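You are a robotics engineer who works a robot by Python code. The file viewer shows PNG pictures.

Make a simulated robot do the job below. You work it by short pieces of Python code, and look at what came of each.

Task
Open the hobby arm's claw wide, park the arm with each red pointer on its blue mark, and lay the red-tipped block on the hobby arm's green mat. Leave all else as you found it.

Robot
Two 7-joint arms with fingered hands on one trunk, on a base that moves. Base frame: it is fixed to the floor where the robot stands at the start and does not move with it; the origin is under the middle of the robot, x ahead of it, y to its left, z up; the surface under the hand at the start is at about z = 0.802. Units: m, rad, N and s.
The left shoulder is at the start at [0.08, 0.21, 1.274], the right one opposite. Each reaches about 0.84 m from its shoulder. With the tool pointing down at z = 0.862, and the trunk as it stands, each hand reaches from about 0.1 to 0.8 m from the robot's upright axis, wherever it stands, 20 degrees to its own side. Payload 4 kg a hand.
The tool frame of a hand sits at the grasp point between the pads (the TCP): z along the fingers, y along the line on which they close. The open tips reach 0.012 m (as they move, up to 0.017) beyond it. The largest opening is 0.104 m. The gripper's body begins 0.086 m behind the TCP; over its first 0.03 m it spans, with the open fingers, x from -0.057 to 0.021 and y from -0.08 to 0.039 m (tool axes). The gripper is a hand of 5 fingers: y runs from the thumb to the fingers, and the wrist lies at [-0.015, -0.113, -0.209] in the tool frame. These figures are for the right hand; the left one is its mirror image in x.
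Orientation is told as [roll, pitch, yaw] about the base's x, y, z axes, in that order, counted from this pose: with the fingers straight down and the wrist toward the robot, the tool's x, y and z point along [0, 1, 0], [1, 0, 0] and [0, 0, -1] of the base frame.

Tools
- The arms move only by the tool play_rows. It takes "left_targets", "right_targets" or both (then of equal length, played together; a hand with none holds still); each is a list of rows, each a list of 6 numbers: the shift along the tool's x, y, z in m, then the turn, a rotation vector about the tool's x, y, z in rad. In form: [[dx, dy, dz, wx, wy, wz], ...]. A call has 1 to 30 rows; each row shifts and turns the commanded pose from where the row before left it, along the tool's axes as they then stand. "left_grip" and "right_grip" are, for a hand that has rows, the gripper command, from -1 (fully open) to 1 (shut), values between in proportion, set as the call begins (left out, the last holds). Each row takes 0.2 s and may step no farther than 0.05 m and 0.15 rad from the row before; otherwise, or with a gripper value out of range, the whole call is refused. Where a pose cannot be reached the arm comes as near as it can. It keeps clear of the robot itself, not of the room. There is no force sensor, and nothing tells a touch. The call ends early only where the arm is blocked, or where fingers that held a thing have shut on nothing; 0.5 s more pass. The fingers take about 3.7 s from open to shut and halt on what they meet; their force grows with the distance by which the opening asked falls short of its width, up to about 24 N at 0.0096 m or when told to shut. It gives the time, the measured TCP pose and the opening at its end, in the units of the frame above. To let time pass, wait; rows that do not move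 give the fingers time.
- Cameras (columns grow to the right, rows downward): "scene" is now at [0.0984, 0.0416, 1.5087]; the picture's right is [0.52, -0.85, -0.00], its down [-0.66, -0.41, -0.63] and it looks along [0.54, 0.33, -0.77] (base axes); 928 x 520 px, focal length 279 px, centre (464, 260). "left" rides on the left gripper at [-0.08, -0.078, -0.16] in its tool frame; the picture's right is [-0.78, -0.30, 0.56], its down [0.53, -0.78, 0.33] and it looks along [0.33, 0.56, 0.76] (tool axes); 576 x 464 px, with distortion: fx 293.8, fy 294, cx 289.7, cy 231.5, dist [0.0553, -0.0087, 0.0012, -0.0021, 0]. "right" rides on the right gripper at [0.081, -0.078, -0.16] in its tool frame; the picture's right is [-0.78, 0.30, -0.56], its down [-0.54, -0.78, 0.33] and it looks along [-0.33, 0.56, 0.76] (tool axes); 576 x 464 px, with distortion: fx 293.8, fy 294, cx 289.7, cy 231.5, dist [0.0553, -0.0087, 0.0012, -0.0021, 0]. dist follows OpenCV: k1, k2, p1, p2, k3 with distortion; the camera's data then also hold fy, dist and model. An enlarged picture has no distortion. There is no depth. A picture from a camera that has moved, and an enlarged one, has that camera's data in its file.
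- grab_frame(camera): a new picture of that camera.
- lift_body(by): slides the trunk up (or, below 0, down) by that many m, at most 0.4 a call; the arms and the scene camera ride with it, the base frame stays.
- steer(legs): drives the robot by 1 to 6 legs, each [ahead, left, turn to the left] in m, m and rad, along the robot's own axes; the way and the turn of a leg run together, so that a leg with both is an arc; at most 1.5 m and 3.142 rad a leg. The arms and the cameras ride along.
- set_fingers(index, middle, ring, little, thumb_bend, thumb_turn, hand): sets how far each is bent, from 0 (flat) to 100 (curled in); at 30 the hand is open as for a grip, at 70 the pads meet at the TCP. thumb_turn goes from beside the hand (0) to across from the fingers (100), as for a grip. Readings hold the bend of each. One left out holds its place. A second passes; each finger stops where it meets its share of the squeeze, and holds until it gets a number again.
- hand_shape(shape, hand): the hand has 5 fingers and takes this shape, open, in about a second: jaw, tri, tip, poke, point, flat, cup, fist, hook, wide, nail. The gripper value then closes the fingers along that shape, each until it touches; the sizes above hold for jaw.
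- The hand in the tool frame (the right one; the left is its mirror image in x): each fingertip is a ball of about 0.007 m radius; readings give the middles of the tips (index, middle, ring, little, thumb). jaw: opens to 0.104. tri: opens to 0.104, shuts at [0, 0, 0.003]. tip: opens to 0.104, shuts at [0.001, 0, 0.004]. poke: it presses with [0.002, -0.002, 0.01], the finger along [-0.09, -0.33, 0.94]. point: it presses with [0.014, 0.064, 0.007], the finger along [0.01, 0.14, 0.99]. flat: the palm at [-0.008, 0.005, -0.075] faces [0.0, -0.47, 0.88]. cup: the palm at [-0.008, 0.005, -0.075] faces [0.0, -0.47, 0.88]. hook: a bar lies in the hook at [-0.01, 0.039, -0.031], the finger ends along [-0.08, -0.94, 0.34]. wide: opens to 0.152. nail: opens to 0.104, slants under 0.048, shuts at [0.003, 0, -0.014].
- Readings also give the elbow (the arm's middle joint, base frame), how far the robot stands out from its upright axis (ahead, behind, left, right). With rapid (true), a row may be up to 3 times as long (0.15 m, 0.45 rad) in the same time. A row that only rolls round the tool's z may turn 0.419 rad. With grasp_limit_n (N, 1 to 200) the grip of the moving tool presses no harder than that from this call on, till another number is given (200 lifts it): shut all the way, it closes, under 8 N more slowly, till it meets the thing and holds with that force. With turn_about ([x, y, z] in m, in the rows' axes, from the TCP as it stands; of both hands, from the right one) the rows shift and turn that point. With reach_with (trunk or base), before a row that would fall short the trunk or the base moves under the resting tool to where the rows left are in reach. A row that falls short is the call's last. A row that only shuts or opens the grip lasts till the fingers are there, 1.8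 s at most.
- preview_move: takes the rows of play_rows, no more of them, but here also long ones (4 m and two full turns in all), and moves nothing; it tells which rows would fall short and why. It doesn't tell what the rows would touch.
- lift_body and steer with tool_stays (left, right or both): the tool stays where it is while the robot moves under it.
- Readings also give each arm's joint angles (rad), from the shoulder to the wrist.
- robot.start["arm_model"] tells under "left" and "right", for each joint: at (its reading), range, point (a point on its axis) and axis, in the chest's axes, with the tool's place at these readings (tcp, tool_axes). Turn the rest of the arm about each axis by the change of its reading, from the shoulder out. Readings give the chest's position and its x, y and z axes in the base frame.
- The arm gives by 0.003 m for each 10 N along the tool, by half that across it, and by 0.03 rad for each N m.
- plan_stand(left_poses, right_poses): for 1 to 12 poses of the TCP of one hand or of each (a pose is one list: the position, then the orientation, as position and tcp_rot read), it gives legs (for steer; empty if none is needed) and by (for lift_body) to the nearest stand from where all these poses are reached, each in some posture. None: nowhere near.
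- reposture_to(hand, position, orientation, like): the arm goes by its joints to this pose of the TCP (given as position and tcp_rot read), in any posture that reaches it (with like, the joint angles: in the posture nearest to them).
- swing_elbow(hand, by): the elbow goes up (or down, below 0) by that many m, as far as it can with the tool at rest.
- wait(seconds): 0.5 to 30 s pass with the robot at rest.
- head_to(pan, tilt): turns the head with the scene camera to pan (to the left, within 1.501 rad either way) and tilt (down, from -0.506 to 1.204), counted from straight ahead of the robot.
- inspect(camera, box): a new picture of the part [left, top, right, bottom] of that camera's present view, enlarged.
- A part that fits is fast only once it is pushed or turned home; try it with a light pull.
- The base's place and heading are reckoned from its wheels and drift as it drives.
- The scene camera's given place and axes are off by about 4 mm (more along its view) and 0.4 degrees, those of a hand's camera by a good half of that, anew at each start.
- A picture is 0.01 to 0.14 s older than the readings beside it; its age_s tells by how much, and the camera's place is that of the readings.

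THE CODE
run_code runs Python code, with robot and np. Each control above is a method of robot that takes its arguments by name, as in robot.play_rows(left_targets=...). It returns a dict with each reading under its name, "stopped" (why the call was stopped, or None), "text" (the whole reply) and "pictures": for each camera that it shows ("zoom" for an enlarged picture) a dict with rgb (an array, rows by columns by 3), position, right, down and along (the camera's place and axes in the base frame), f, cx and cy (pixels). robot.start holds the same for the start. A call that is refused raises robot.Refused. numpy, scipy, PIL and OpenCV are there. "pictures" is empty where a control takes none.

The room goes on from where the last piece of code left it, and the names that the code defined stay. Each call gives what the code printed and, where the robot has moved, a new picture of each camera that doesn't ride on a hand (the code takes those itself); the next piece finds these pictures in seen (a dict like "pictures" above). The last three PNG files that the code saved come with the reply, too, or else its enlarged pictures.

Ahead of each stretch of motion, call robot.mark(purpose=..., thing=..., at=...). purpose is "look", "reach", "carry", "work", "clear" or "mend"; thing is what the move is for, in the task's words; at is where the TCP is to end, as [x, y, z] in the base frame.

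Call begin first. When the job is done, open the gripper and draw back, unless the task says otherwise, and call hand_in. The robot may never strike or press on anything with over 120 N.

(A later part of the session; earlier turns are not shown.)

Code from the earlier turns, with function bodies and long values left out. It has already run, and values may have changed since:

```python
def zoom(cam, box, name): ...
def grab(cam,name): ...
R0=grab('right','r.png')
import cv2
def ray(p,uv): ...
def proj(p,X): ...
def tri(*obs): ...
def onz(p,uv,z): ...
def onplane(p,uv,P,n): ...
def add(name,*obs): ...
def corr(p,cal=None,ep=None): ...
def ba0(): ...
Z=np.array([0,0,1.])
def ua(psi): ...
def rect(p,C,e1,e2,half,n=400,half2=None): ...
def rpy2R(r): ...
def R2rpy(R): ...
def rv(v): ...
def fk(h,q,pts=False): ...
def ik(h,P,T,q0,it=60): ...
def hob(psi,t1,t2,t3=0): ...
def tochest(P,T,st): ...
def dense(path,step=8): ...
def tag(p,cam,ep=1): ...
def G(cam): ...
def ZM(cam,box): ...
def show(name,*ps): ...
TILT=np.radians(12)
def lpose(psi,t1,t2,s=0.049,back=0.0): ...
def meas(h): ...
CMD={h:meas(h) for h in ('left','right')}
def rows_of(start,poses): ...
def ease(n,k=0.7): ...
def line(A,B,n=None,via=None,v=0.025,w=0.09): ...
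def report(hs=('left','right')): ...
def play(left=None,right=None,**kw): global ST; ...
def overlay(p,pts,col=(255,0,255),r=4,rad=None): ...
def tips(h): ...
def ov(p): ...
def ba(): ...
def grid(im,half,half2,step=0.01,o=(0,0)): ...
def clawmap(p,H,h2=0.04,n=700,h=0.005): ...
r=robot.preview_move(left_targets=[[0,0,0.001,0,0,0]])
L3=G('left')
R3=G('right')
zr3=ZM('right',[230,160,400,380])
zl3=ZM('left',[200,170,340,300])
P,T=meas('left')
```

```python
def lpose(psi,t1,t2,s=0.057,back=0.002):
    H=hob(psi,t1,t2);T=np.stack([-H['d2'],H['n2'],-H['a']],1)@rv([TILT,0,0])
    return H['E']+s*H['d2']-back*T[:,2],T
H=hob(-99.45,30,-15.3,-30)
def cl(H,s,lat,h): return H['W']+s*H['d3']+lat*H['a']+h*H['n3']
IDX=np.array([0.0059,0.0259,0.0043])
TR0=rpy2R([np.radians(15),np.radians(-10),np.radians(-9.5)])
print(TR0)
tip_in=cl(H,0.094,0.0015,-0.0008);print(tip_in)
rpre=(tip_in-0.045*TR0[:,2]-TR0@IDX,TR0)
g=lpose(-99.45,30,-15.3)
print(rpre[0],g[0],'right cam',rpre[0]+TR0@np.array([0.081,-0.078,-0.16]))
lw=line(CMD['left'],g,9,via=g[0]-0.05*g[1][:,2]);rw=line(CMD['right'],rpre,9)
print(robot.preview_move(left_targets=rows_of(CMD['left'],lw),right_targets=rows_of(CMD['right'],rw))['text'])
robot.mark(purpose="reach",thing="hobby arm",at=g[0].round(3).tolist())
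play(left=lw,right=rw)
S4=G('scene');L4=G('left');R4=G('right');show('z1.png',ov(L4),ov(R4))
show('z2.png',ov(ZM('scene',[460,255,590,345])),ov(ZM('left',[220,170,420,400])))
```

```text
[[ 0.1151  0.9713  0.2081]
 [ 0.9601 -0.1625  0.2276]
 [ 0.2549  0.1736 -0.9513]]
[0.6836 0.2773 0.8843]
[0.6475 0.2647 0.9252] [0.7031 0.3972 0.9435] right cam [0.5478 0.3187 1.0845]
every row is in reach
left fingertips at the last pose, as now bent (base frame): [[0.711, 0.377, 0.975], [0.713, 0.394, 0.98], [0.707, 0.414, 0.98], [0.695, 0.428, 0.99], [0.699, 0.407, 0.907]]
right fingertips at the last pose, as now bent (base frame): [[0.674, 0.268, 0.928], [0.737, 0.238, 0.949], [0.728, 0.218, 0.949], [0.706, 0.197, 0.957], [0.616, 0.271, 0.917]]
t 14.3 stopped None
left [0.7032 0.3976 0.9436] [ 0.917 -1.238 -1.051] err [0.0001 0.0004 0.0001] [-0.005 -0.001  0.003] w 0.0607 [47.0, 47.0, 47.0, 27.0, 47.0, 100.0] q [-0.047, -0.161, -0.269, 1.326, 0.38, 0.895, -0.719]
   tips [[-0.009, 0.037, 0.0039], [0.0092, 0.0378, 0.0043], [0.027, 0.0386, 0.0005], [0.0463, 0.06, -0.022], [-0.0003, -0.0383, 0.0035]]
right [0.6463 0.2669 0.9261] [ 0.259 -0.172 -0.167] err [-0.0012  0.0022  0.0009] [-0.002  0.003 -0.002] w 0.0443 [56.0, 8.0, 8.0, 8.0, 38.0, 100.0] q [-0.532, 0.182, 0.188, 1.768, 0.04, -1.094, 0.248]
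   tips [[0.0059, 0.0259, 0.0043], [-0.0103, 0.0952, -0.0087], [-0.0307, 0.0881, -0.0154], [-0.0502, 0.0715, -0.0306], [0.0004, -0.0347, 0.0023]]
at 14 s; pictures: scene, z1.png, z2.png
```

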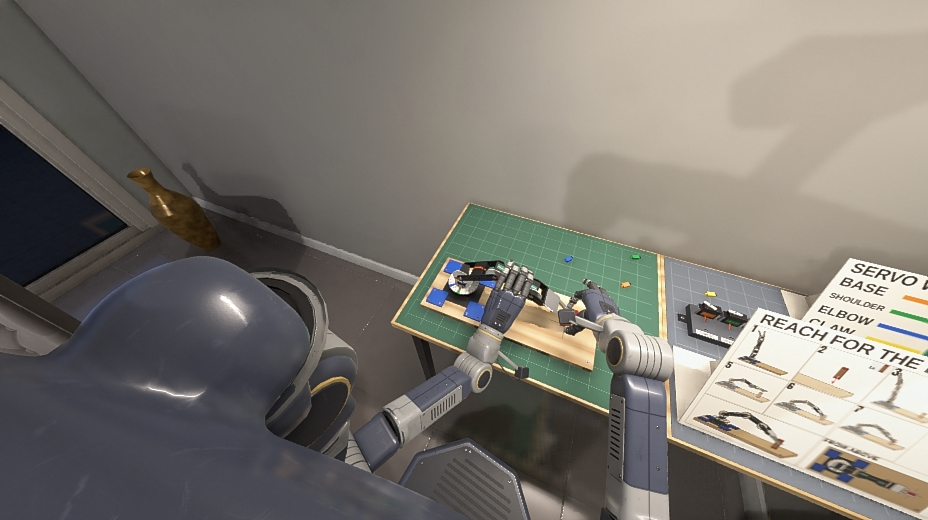

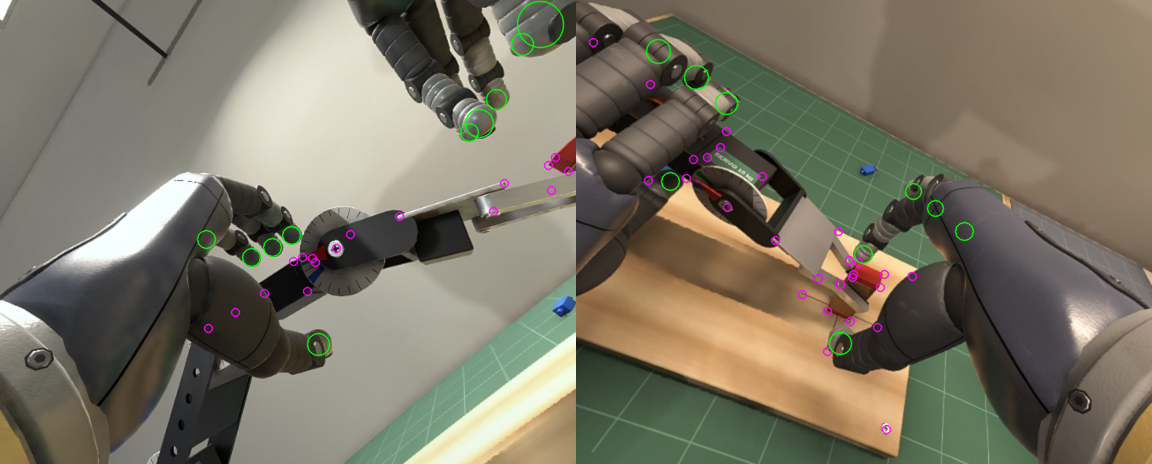

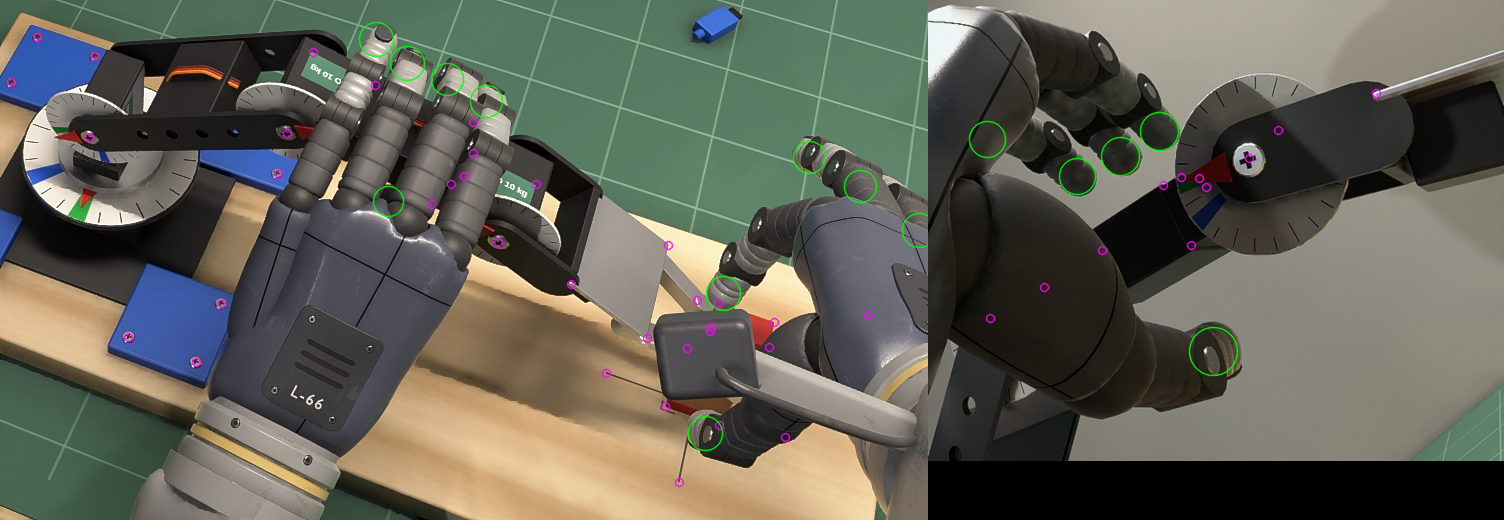

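```python
ST=robot.set_fingers(hand="left",index=68,middle=68,ring=68,thumb_bend=68)
report()
S4=G('scene');L4=G('left');R4=G('right');show('z1.png',ov(L4),ov(R4))
r4a=ZM('right',[190,190,350,350])
show('z2.png',overlay(ov(r4a),[tip_in],(0,255,255),rad=0.007),ov(ZM('left',[220,170,420,400])))
```

```text
t 15.6 stopped None
left [0.7032 0.3978 0.9456] [ 0.919 -1.23  -1.054] err [0.0001 0.0006 0.0021] [0.002 0.002 0.002] w 0.0181 [62.0, 62.0, 64.0, 23.0, 67.0, 100.0] q [-0.045, -0.164, -0.267, 1.335, 0.377, 0.883, -0.723]
   tips [[-0.0059, 0.0154, 0.0044], [0.0099, 0.0162, 0.0057], [0.0285, 0.0153, 0.0023], [0.0463, 0.0621, -0.0217], [-0.0022, -0.0172, 0.0043]]
right [0.6474 0.2659 0.9278] [ 0.259 -0.172 -0.167] err [-0.0001  0.0012  0.0026] [-0.002  0.003 -0.002] w 0.0443 [56.0, 8.0, 8.0, 8.0, 38.0, 100.0] q [-0.534, 0.182, 0.188, 1.768, 0.04, -1.096, 0.248]
   tips [[0.0059, 0.0259, 0.0043], [-0.0103, 0.0952, -0.0087], [-0.0307, 0.0881, -0.0154], [-0.0502, 0.0715, -0.0306], [0.0004, -0.0347, 0.0023]]
at 16 s; pictures: scene, z1.png, z2.png
```

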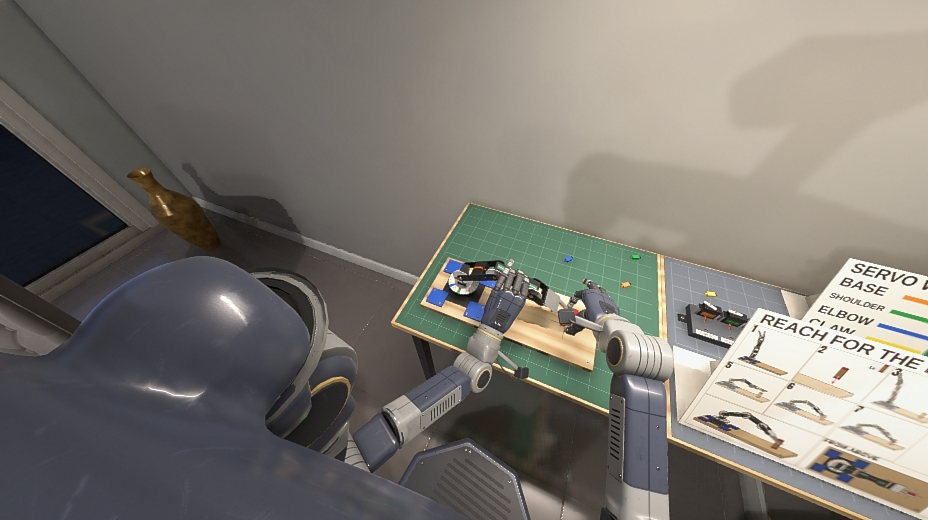

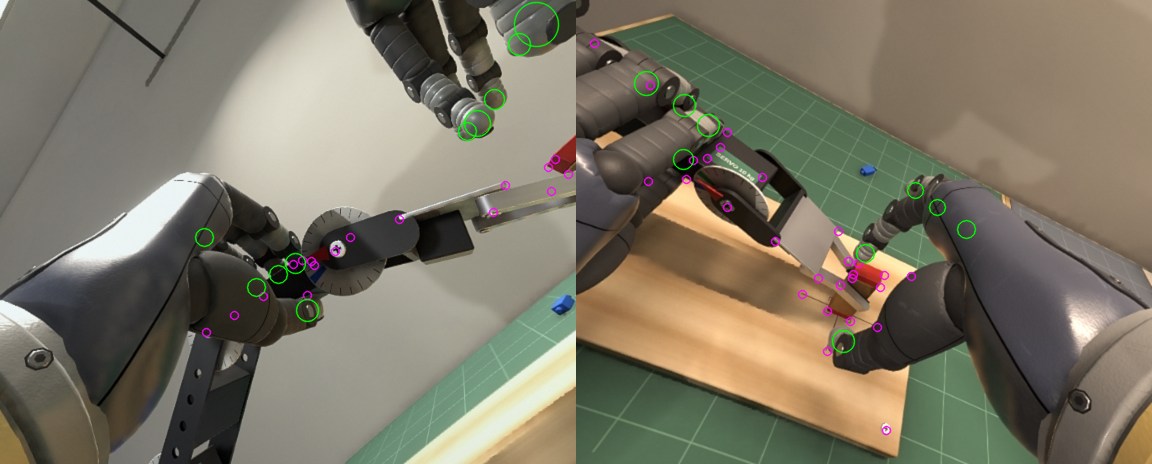

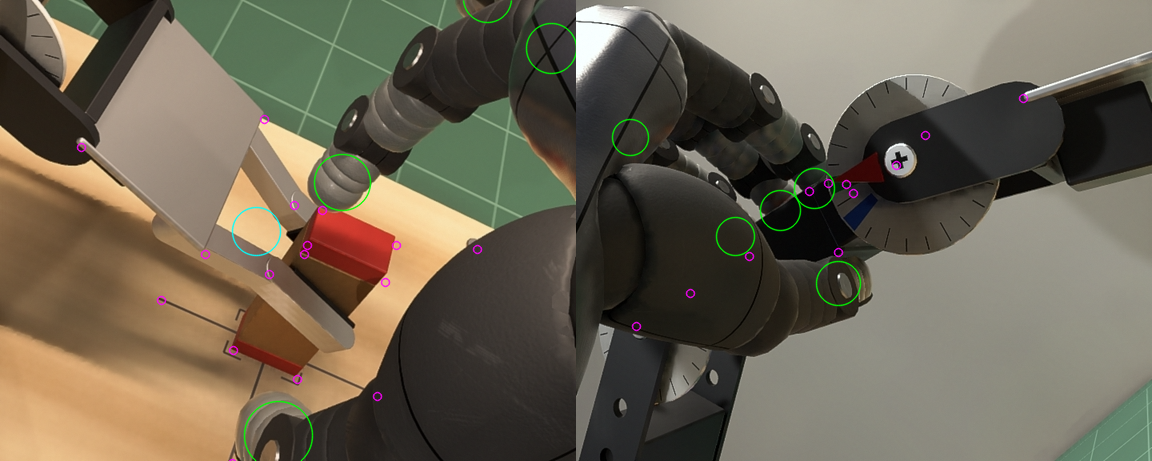

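```python
tip_in=cl(H,0.094,0.001,-0.001)
rin=(tip_in-np.array([0,0.0007,0.001])-TR0@IDX,TR0)
robot.mark(purpose="reach",thing="hobby arm's claw",at=rin[0].round(3).tolist())
play(right=line(CMD['right'],rin,8,via=rin[0]+0.018*Z+0.003*H['u']))
def look1():
    global S5,L5,R5,r5a,l5a,s5a
    S5=G('scene');L5=G('left');R5=G('right')
    r5a=ZM('right',[200,170,380,350]);l5a=ZM('left',[390,110,576,290]);s5a=ZM('scene',[500,262,610,345])
    show('z1.png',ov(L5),ov(R5));show('z2.png',ov(r5a),ov(l5a));show('z3.png',ov(s5a))
look1()
```

```text
t 17.6 stopped None
right [0.6575 0.2738 0.8829] [ 0.259 -0.172 -0.167] err [ 0.0001 -0.0004  0.0017] [-0.002  0.003 -0.002] w 0.0443 [56.0, 8.0, 8.0, 8.0, 38.0, 100.0] q [-0.545, 0.162, 0.176, 1.628, 0.026, -0.937, 0.271]
   tips [[0.0059, 0.0259, 0.0043], [-0.0103, 0.0952, -0.0087], [-0.0307, 0.0881, -0.0154], [-0.0502, 0.0715, -0.0306], [0.0004, -0.0347, 0.0023]]
at 18 s; pictures: scene, z1.png, z2.png, z3.png
```

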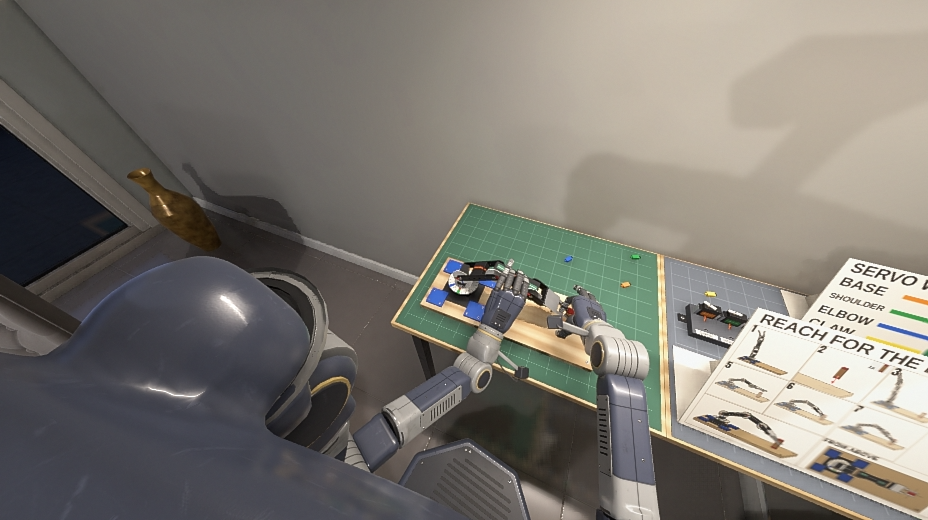

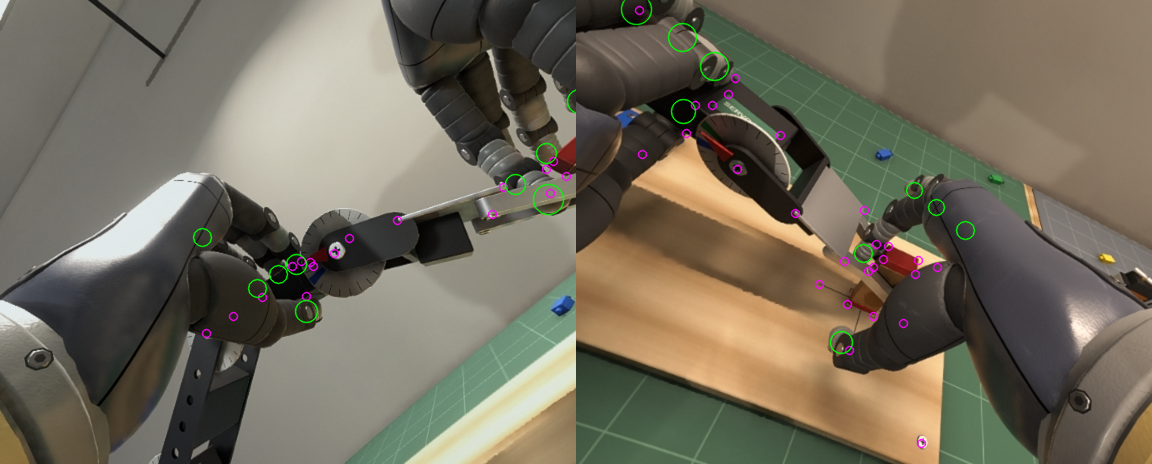

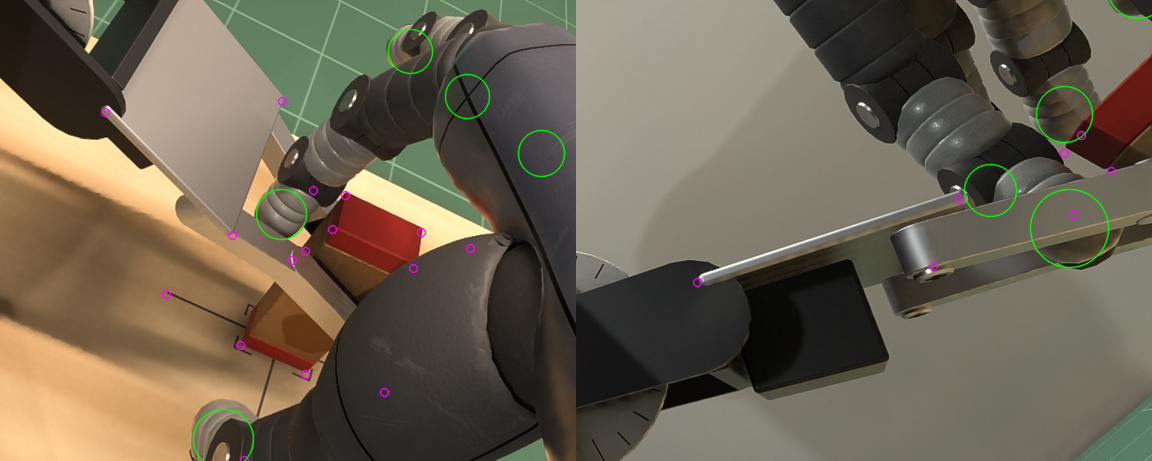

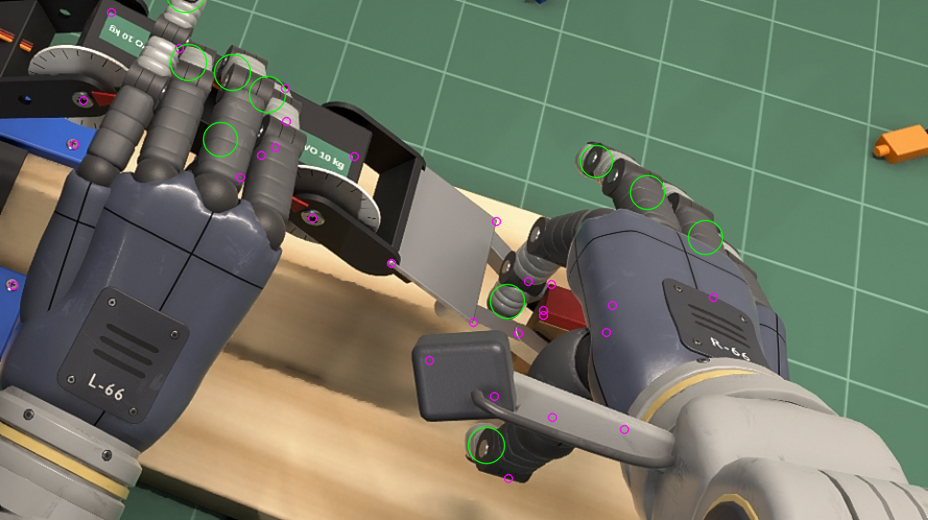

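```python
OFF=np.array([0,0.0003,0.0015])
def rtip(X,T=None):
    T=TR0 if T is None else T
    return (X-OFF-T@IDX,T)
tg=rtip(cl(H,0.0945,0.009,-0.001))
robot.mark(purpose="work",thing="hobby arm's claw",at=tg[0].round(3).tolist())
play(right=line(CMD['right'],tg,5));report(['left'])
look1();show('z3.png',clawmap(r5a,H,0.06),clawmap(s5a,H,0.06))
```

```text
t 19.1 stopped None
right [0.6503 0.2748 0.8821] [ 0.259 -0.172 -0.169] err [ 0.0009 -0.0007  0.0017] [-0.002  0.003 -0.004] w 0.0426 [57.0, 8.0, 8.0, 8.0, 38.0, 100.0] q [-0.55, 0.138, 0.171, 1.653, 0.021, -0.935, 0.284]
   tips [[0.0064, 0.0238, 0.0047], [-0.0103, 0.0952, -0.0087], [-0.0307, 0.0881, -0.0154], [-0.0502, 0.0715, -0.0306], [0.0004, -0.0347, 0.0023]]
t 19.1 stopped None
left [0.702  0.3959 0.944 ] [ 0.919 -1.232 -1.052] err [-0.0011 -0.0013  0.0005] [0.001 0.001 0.004] w 0.0181 [62.0, 62.0, 64.0, 21.0, 67.0, 100.0] q [-0.047, -0.166, -0.269, 1.335, 0.379, 0.888, -0.724]
   tips [[-0.0061, 0.0149, 0.0051], [0.0099, 0.0162, 0.0057], [0.0271, 0.0139, 0.0019], [0.0461, 0.0626, -0.0232], [-0.0013, -0.0174, 0.0051]]
at 19 s; pictures: scene, z1.png, z2.png, z3.png
```

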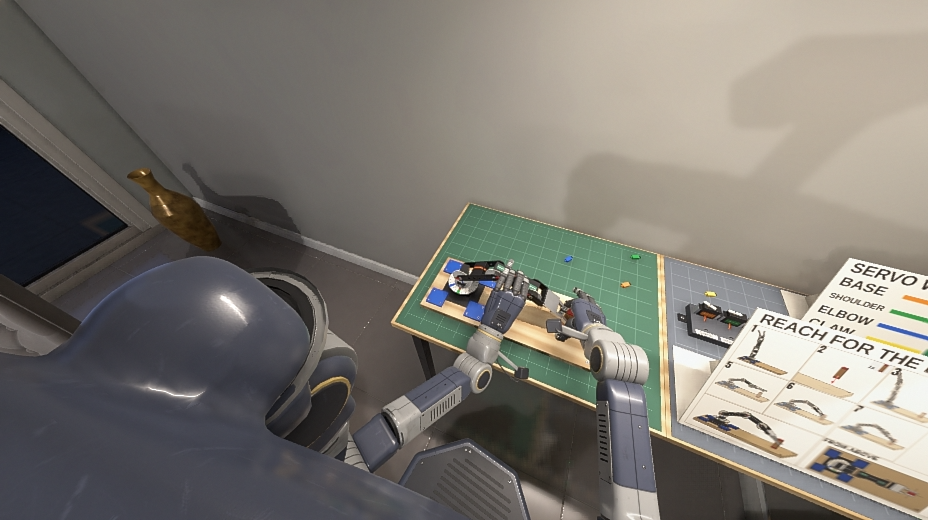

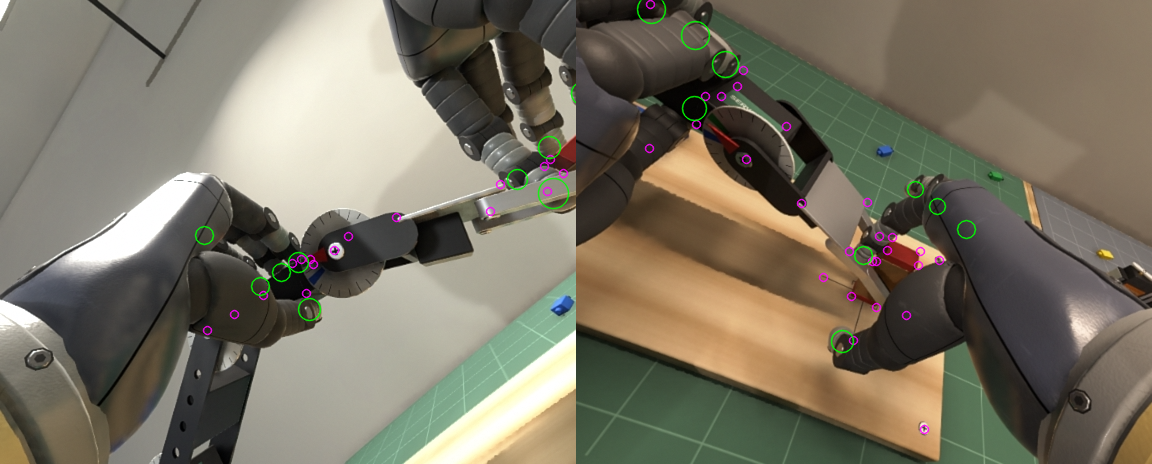

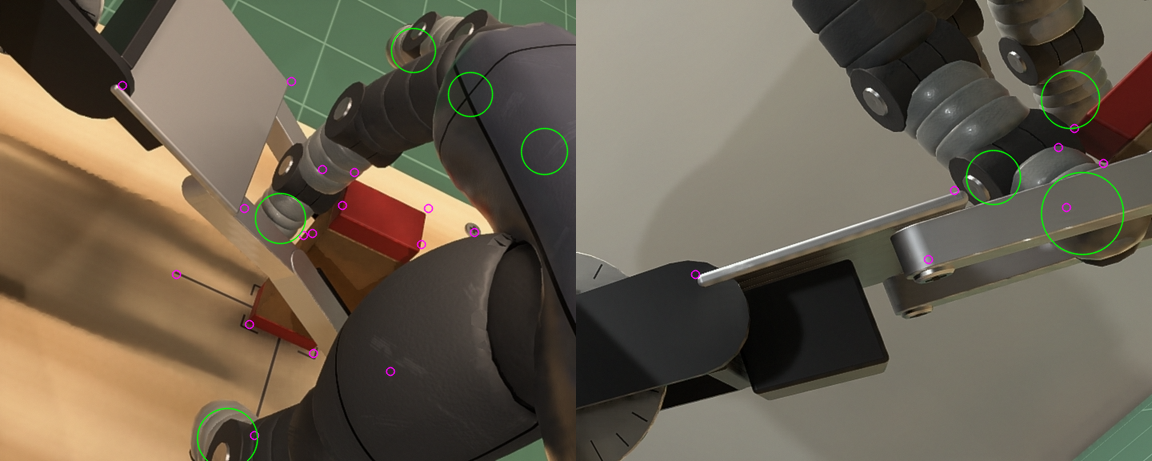

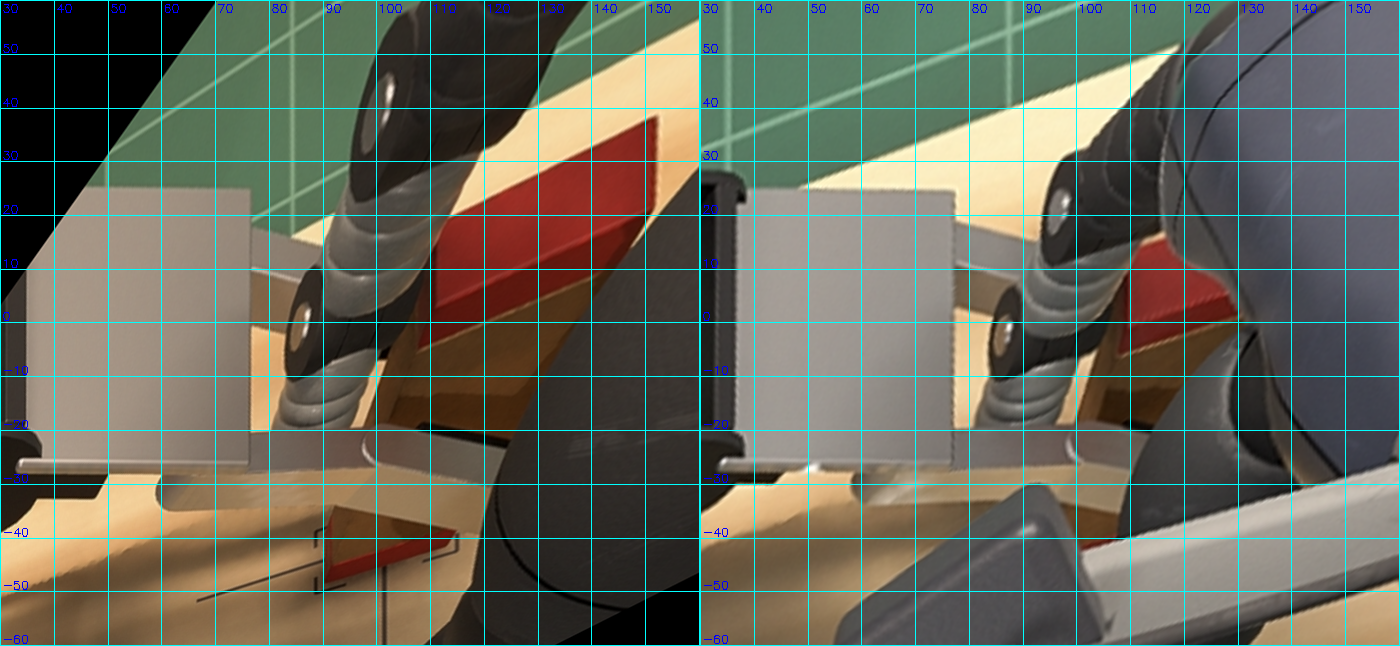

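```python
ST=robot.set_fingers(hand="right",thumb_bend=28)
report(['right'])
IDX=np.array(ST['right_fingertips'][0])
tg=rtip(cl(H,0.094,-0.012,-0.001))
robot.mark(purpose="work",thing="hobby arm's claw",at=tg[0].round(3).tolist())
play(right=line(CMD['right'],tg,8));report(['left'])
look1();show('z3.png',clawmap(r5a,H,0.06),clawmap(s5a,H,0.06))
```

```text
t 20.0 stopped None
right [0.65   0.275  0.8819] [ 0.259 -0.172 -0.167] err [ 0.0006 -0.0005  0.0015] [-0.002  0.003 -0.002] w 0.0716 [55.0, 8.0, 8.0, 8.0, 28.0, 97.0] q [-0.55, 0.136, 0.171, 1.655, 0.023, -0.935, 0.283]
   tips [[0.0066, 0.0264, 0.0048], [-0.0103, 0.0952, -0.0087], [-0.0307, 0.0881, -0.0154], [-0.0502, 0.0715, -0.0306], [-0.0004, -0.0599, 0.0007]]
t 22.1 stopped None
right [0.6681 0.2726 0.8813] [ 0.261 -0.168 -0.162] err [-0.0014  0.0008  0.0004] [0.    0.007 0.004] w 0.0732 [55.0, 8.0, 8.0, 8.0, 34.0, 98.0] q [-0.532, 0.195, 0.176, 1.592, 0.037, -0.934, 0.251]
   tips [[0.0064, 0.0272, 0.0029], [-0.0103, 0.0952, -0.0087], [-0.0307, 0.0881, -0.0154], [-0.0502, 0.0715, -0.0306], [0.0006, -0.0606, 0.0011]]
t 22.1 stopped None
left [0.7055 0.3952 0.9446] [ 0.917 -1.233 -1.05 ] err [ 0.0024 -0.002   0.0011] [-0.001  0.001  0.004] w 0.0181 [62.0, 62.0, 64.0, 21.0, 67.0, 100.0] q [-0.045, -0.157, -0.267, 1.328, 0.379, 0.885, -0.721]
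   tips [[-0.0061, 0.0149, 0.0051], [0.0099, 0.0162, 0.0057], [0.0271, 0.0139, 0.0019], [0.0461, 0.0626, -0.0232], [-0.0013, -0.0174, 0.0051]]
at 22 s; pictures: scene, z1.png, z2.png, z3.png
```

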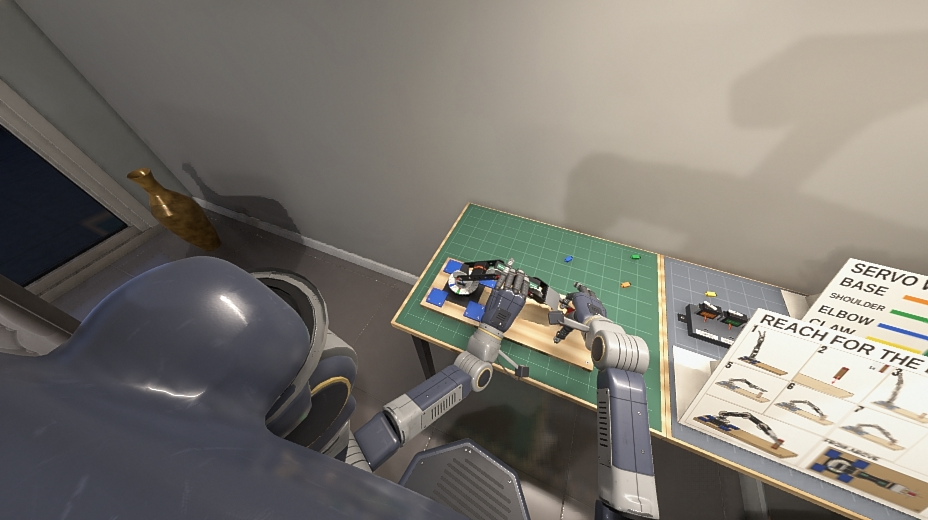

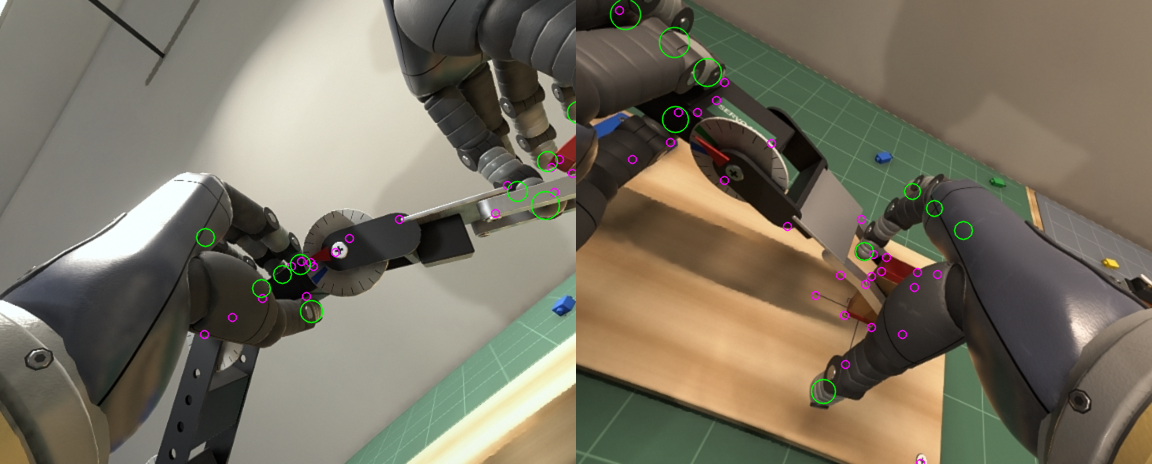

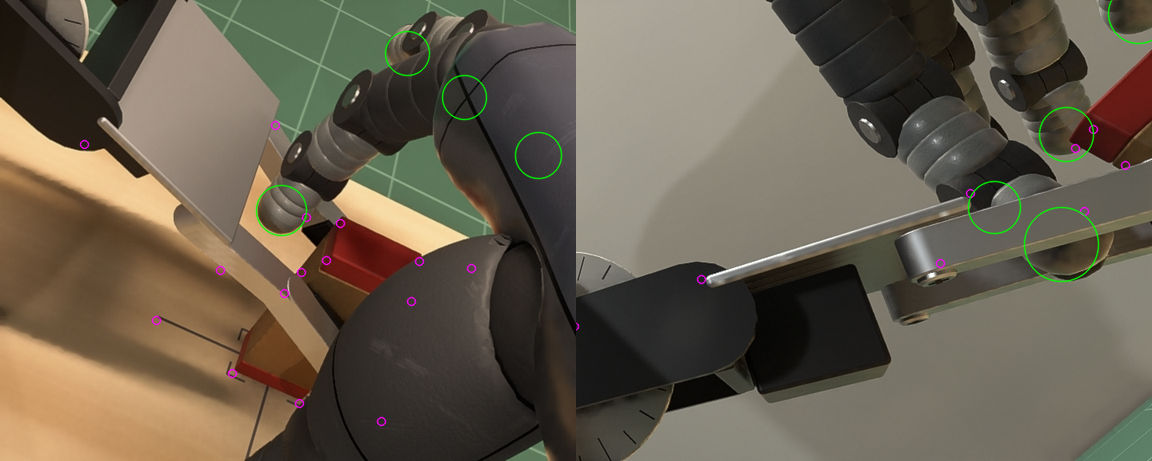

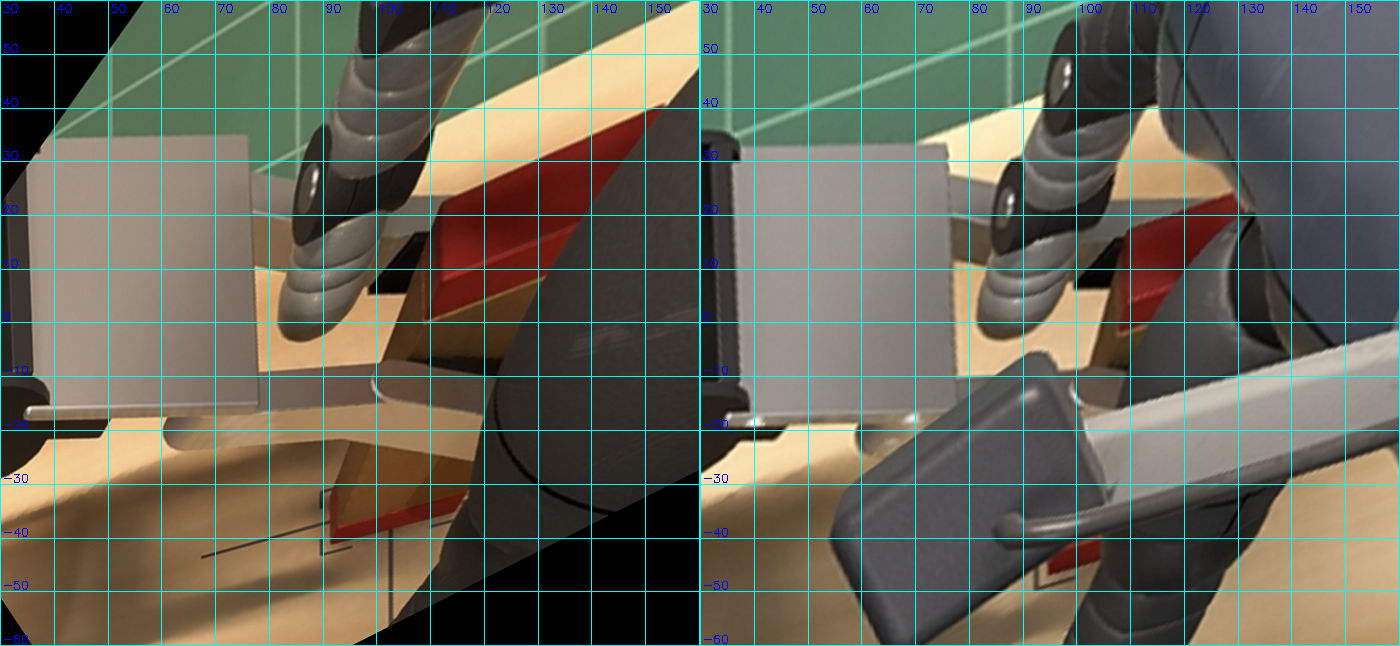

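```python
show('z1.png',ZM('scene',[735,325,800,375]));show('z2.png',ZM('scene',[865,360,928,425]))
show('z3.png',cv2.resize(R0['rgb'][130:200,320:385],None,fx=7,fy=7,interpolation=cv2.INTER_CUBIC),ZM('scene',[850,455,925,510]))
```

```text
at 22 s; pictures: z1.png, z2.png, z3.png
```

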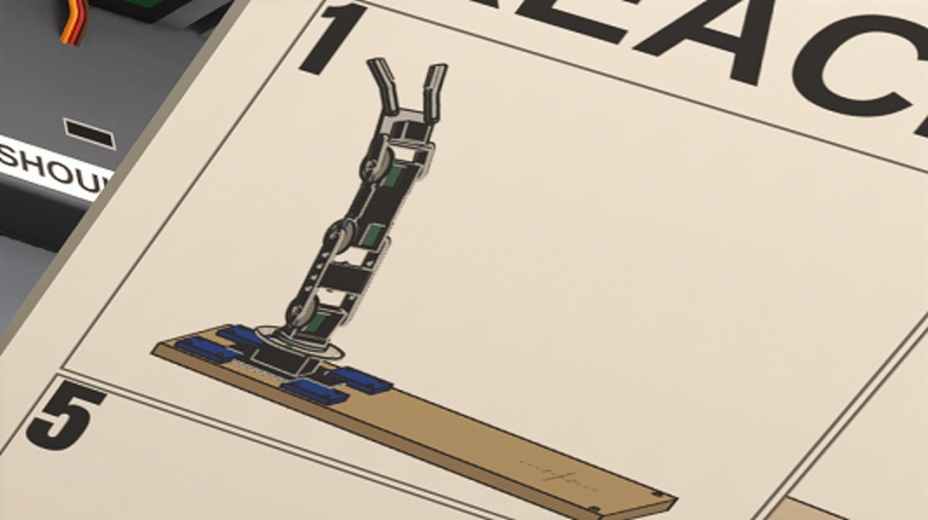

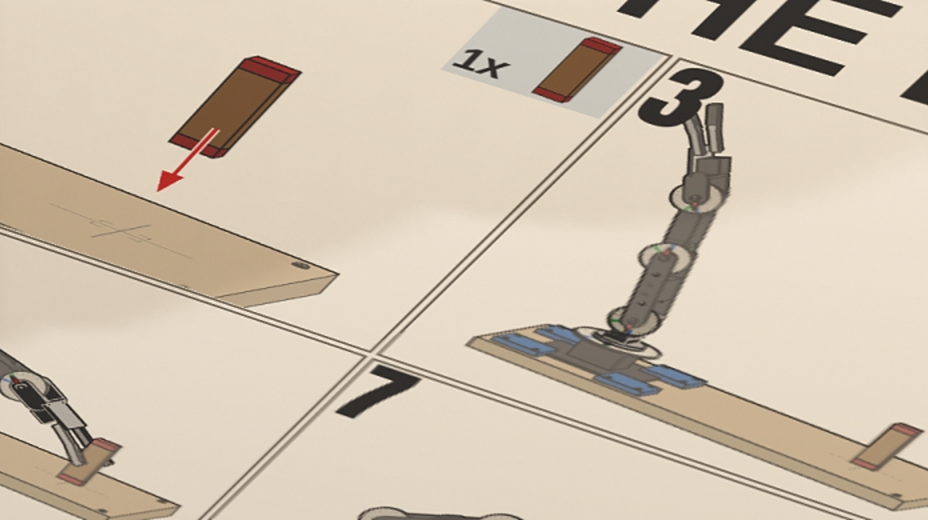

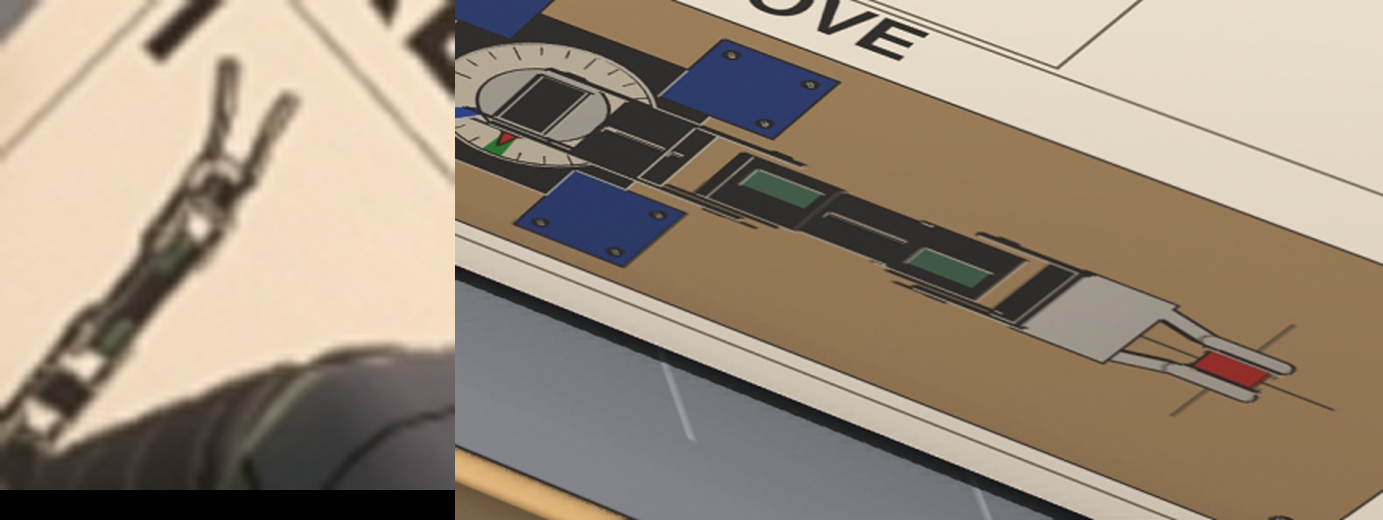

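```python
H=hob(-98.6,30,-15.3,-30)
IDX=np.array([0.0064,0.0262,0.0043])
tg=rtip(cl(H,0.0955,0.018,-0.001))
robot.mark(purpose="work",thing="hobby arm's claw",at=tg[0].round(3).tolist())
n=12
lw=[CMD['left']]*6+line(CMD['left'],lpose(-98.4,30,-15.3),6)
play(right=line(CMD['right'],tg,n),left=lw)
look1();show('z3.png',clawmap(r5a,H,0.07),clawmap(s5a,H,0.07))
```

```text
t 25.1 stopped None
left [0.7037 0.3956 0.9428] [ 0.936 -1.232 -1.058] err [-0.002  -0.0011 -0.0007] [ 0.003 -0.004 -0.004] w 0.0179 [62.0, 62.0, 64.0, 21.0, 67.0, 100.0] q [-0.044, -0.155, -0.283, 1.321, 0.4, 0.901, -0.749]
   tips [[-0.0061, 0.0149, 0.0051], [0.0108, 0.0148, 0.0059], [0.0271, 0.0139, 0.0019], [0.0461, 0.0626, -0.0232], [-0.0013, -0.0174, 0.0051]]
right [0.6429 0.2748 0.8798] [ 0.262 -0.172 -0.165] err [-0.0011 -0.      0.    ] [0.001 0.002 0.001] w 0.0684 [59.0, 8.0, 8.0, 8.0, 34.0, 98.0] q [-0.548, 0.117, 0.166, 1.669, 0.023, -0.932, 0.288]
   tips [[0.0069, 0.022, 0.0042], [-0.0103, 0.0952, -0.0087], [-0.0307, 0.0881, -0.0154], [-0.0502, 0.0715, -0.0306], [0.0006, -0.0606, 0.0011]]
at 25 s; pictures: scene, z1.png, z2.png, z3.png
```

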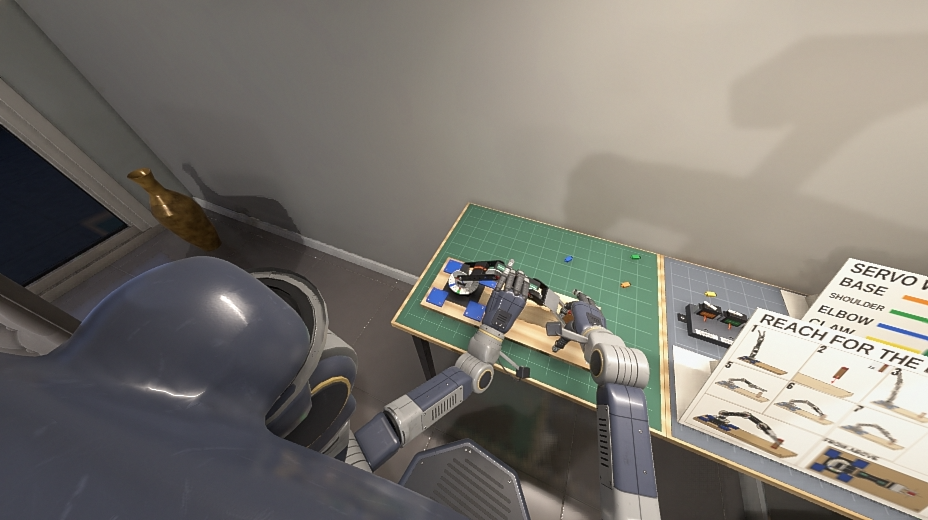

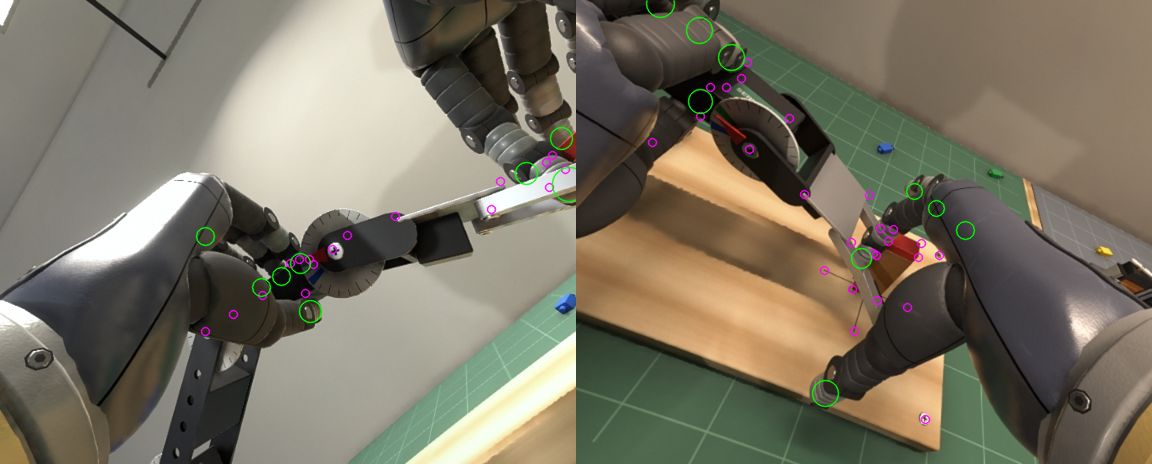

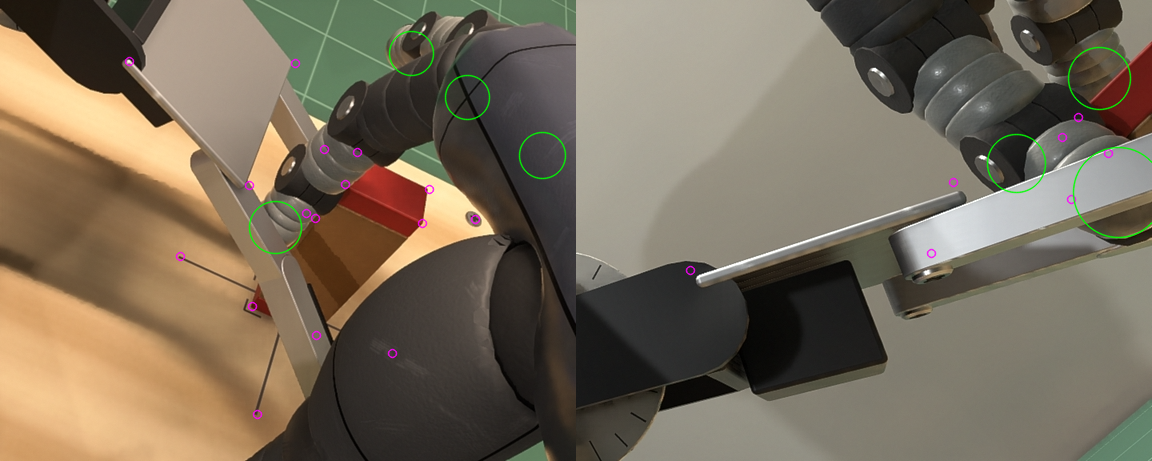

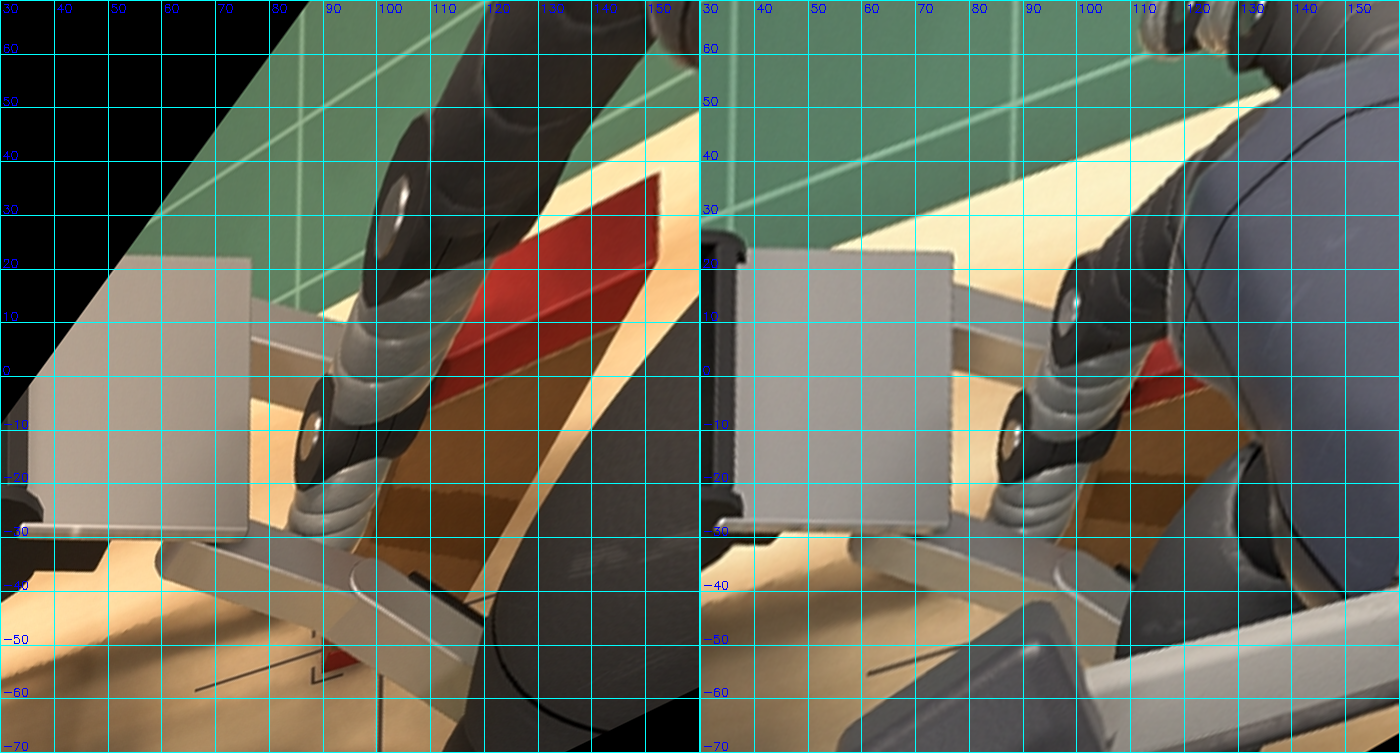

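```python
tg=(CMD['right'][0]+0.003*H['a']+0.001*H['d3'],CMD['right'][1])
robot.mark(purpose="work",thing="hobby arm's claw",at=tg[0].round(3).tolist())
play(right=line(CMD['right'],tg,4),left=line(CMD['left'],lpose(-97.5,30,-15.3),4))
look1();show('z3.png',clawmap(r5a,H,0.07),clawmap(s5a,H,0.07))
```

```text
t 26.4 stopped None
left [0.7047 0.3957 0.9433] [ 0.929 -1.232 -1.034] err [-0.0033 -0.0007 -0.0002] [ 0.002 -0.002 -0.003] w 0.0179 [62.0, 62.0, 64.0, 21.0, 67.0, 100.0] q [-0.04, -0.148, -0.298, 1.318, 0.431, 0.908, -0.782]
   tips [[-0.0061, 0.0149, 0.0051], [0.0108, 0.0148, 0.0059], [0.0271, 0.0139, 0.0019], [0.0461, 0.0626, -0.0232], [0.0002, -0.0179, 0.0056]]
right [0.6414 0.2748 0.8809] [ 0.261 -0.167 -0.165] err [0.0005 0.0004 0.0016] [0.    0.008 0.001] w 0.0685 [59.0, 8.0, 8.0, 8.0, 34.0, 98.0] q [-0.55, 0.11, 0.166, 1.679, 0.021, -0.935, 0.291]
   tips [[0.0062, 0.0222, 0.0031], [-0.0103, 0.0952, -0.0087], [-0.0307, 0.0881, -0.0154], [-0.0502, 0.0715, -0.0306], [0.0006, -0.0606, 0.0011]]
at 26 s; pictures: scene, z1.png, z2.png, z3.png
```

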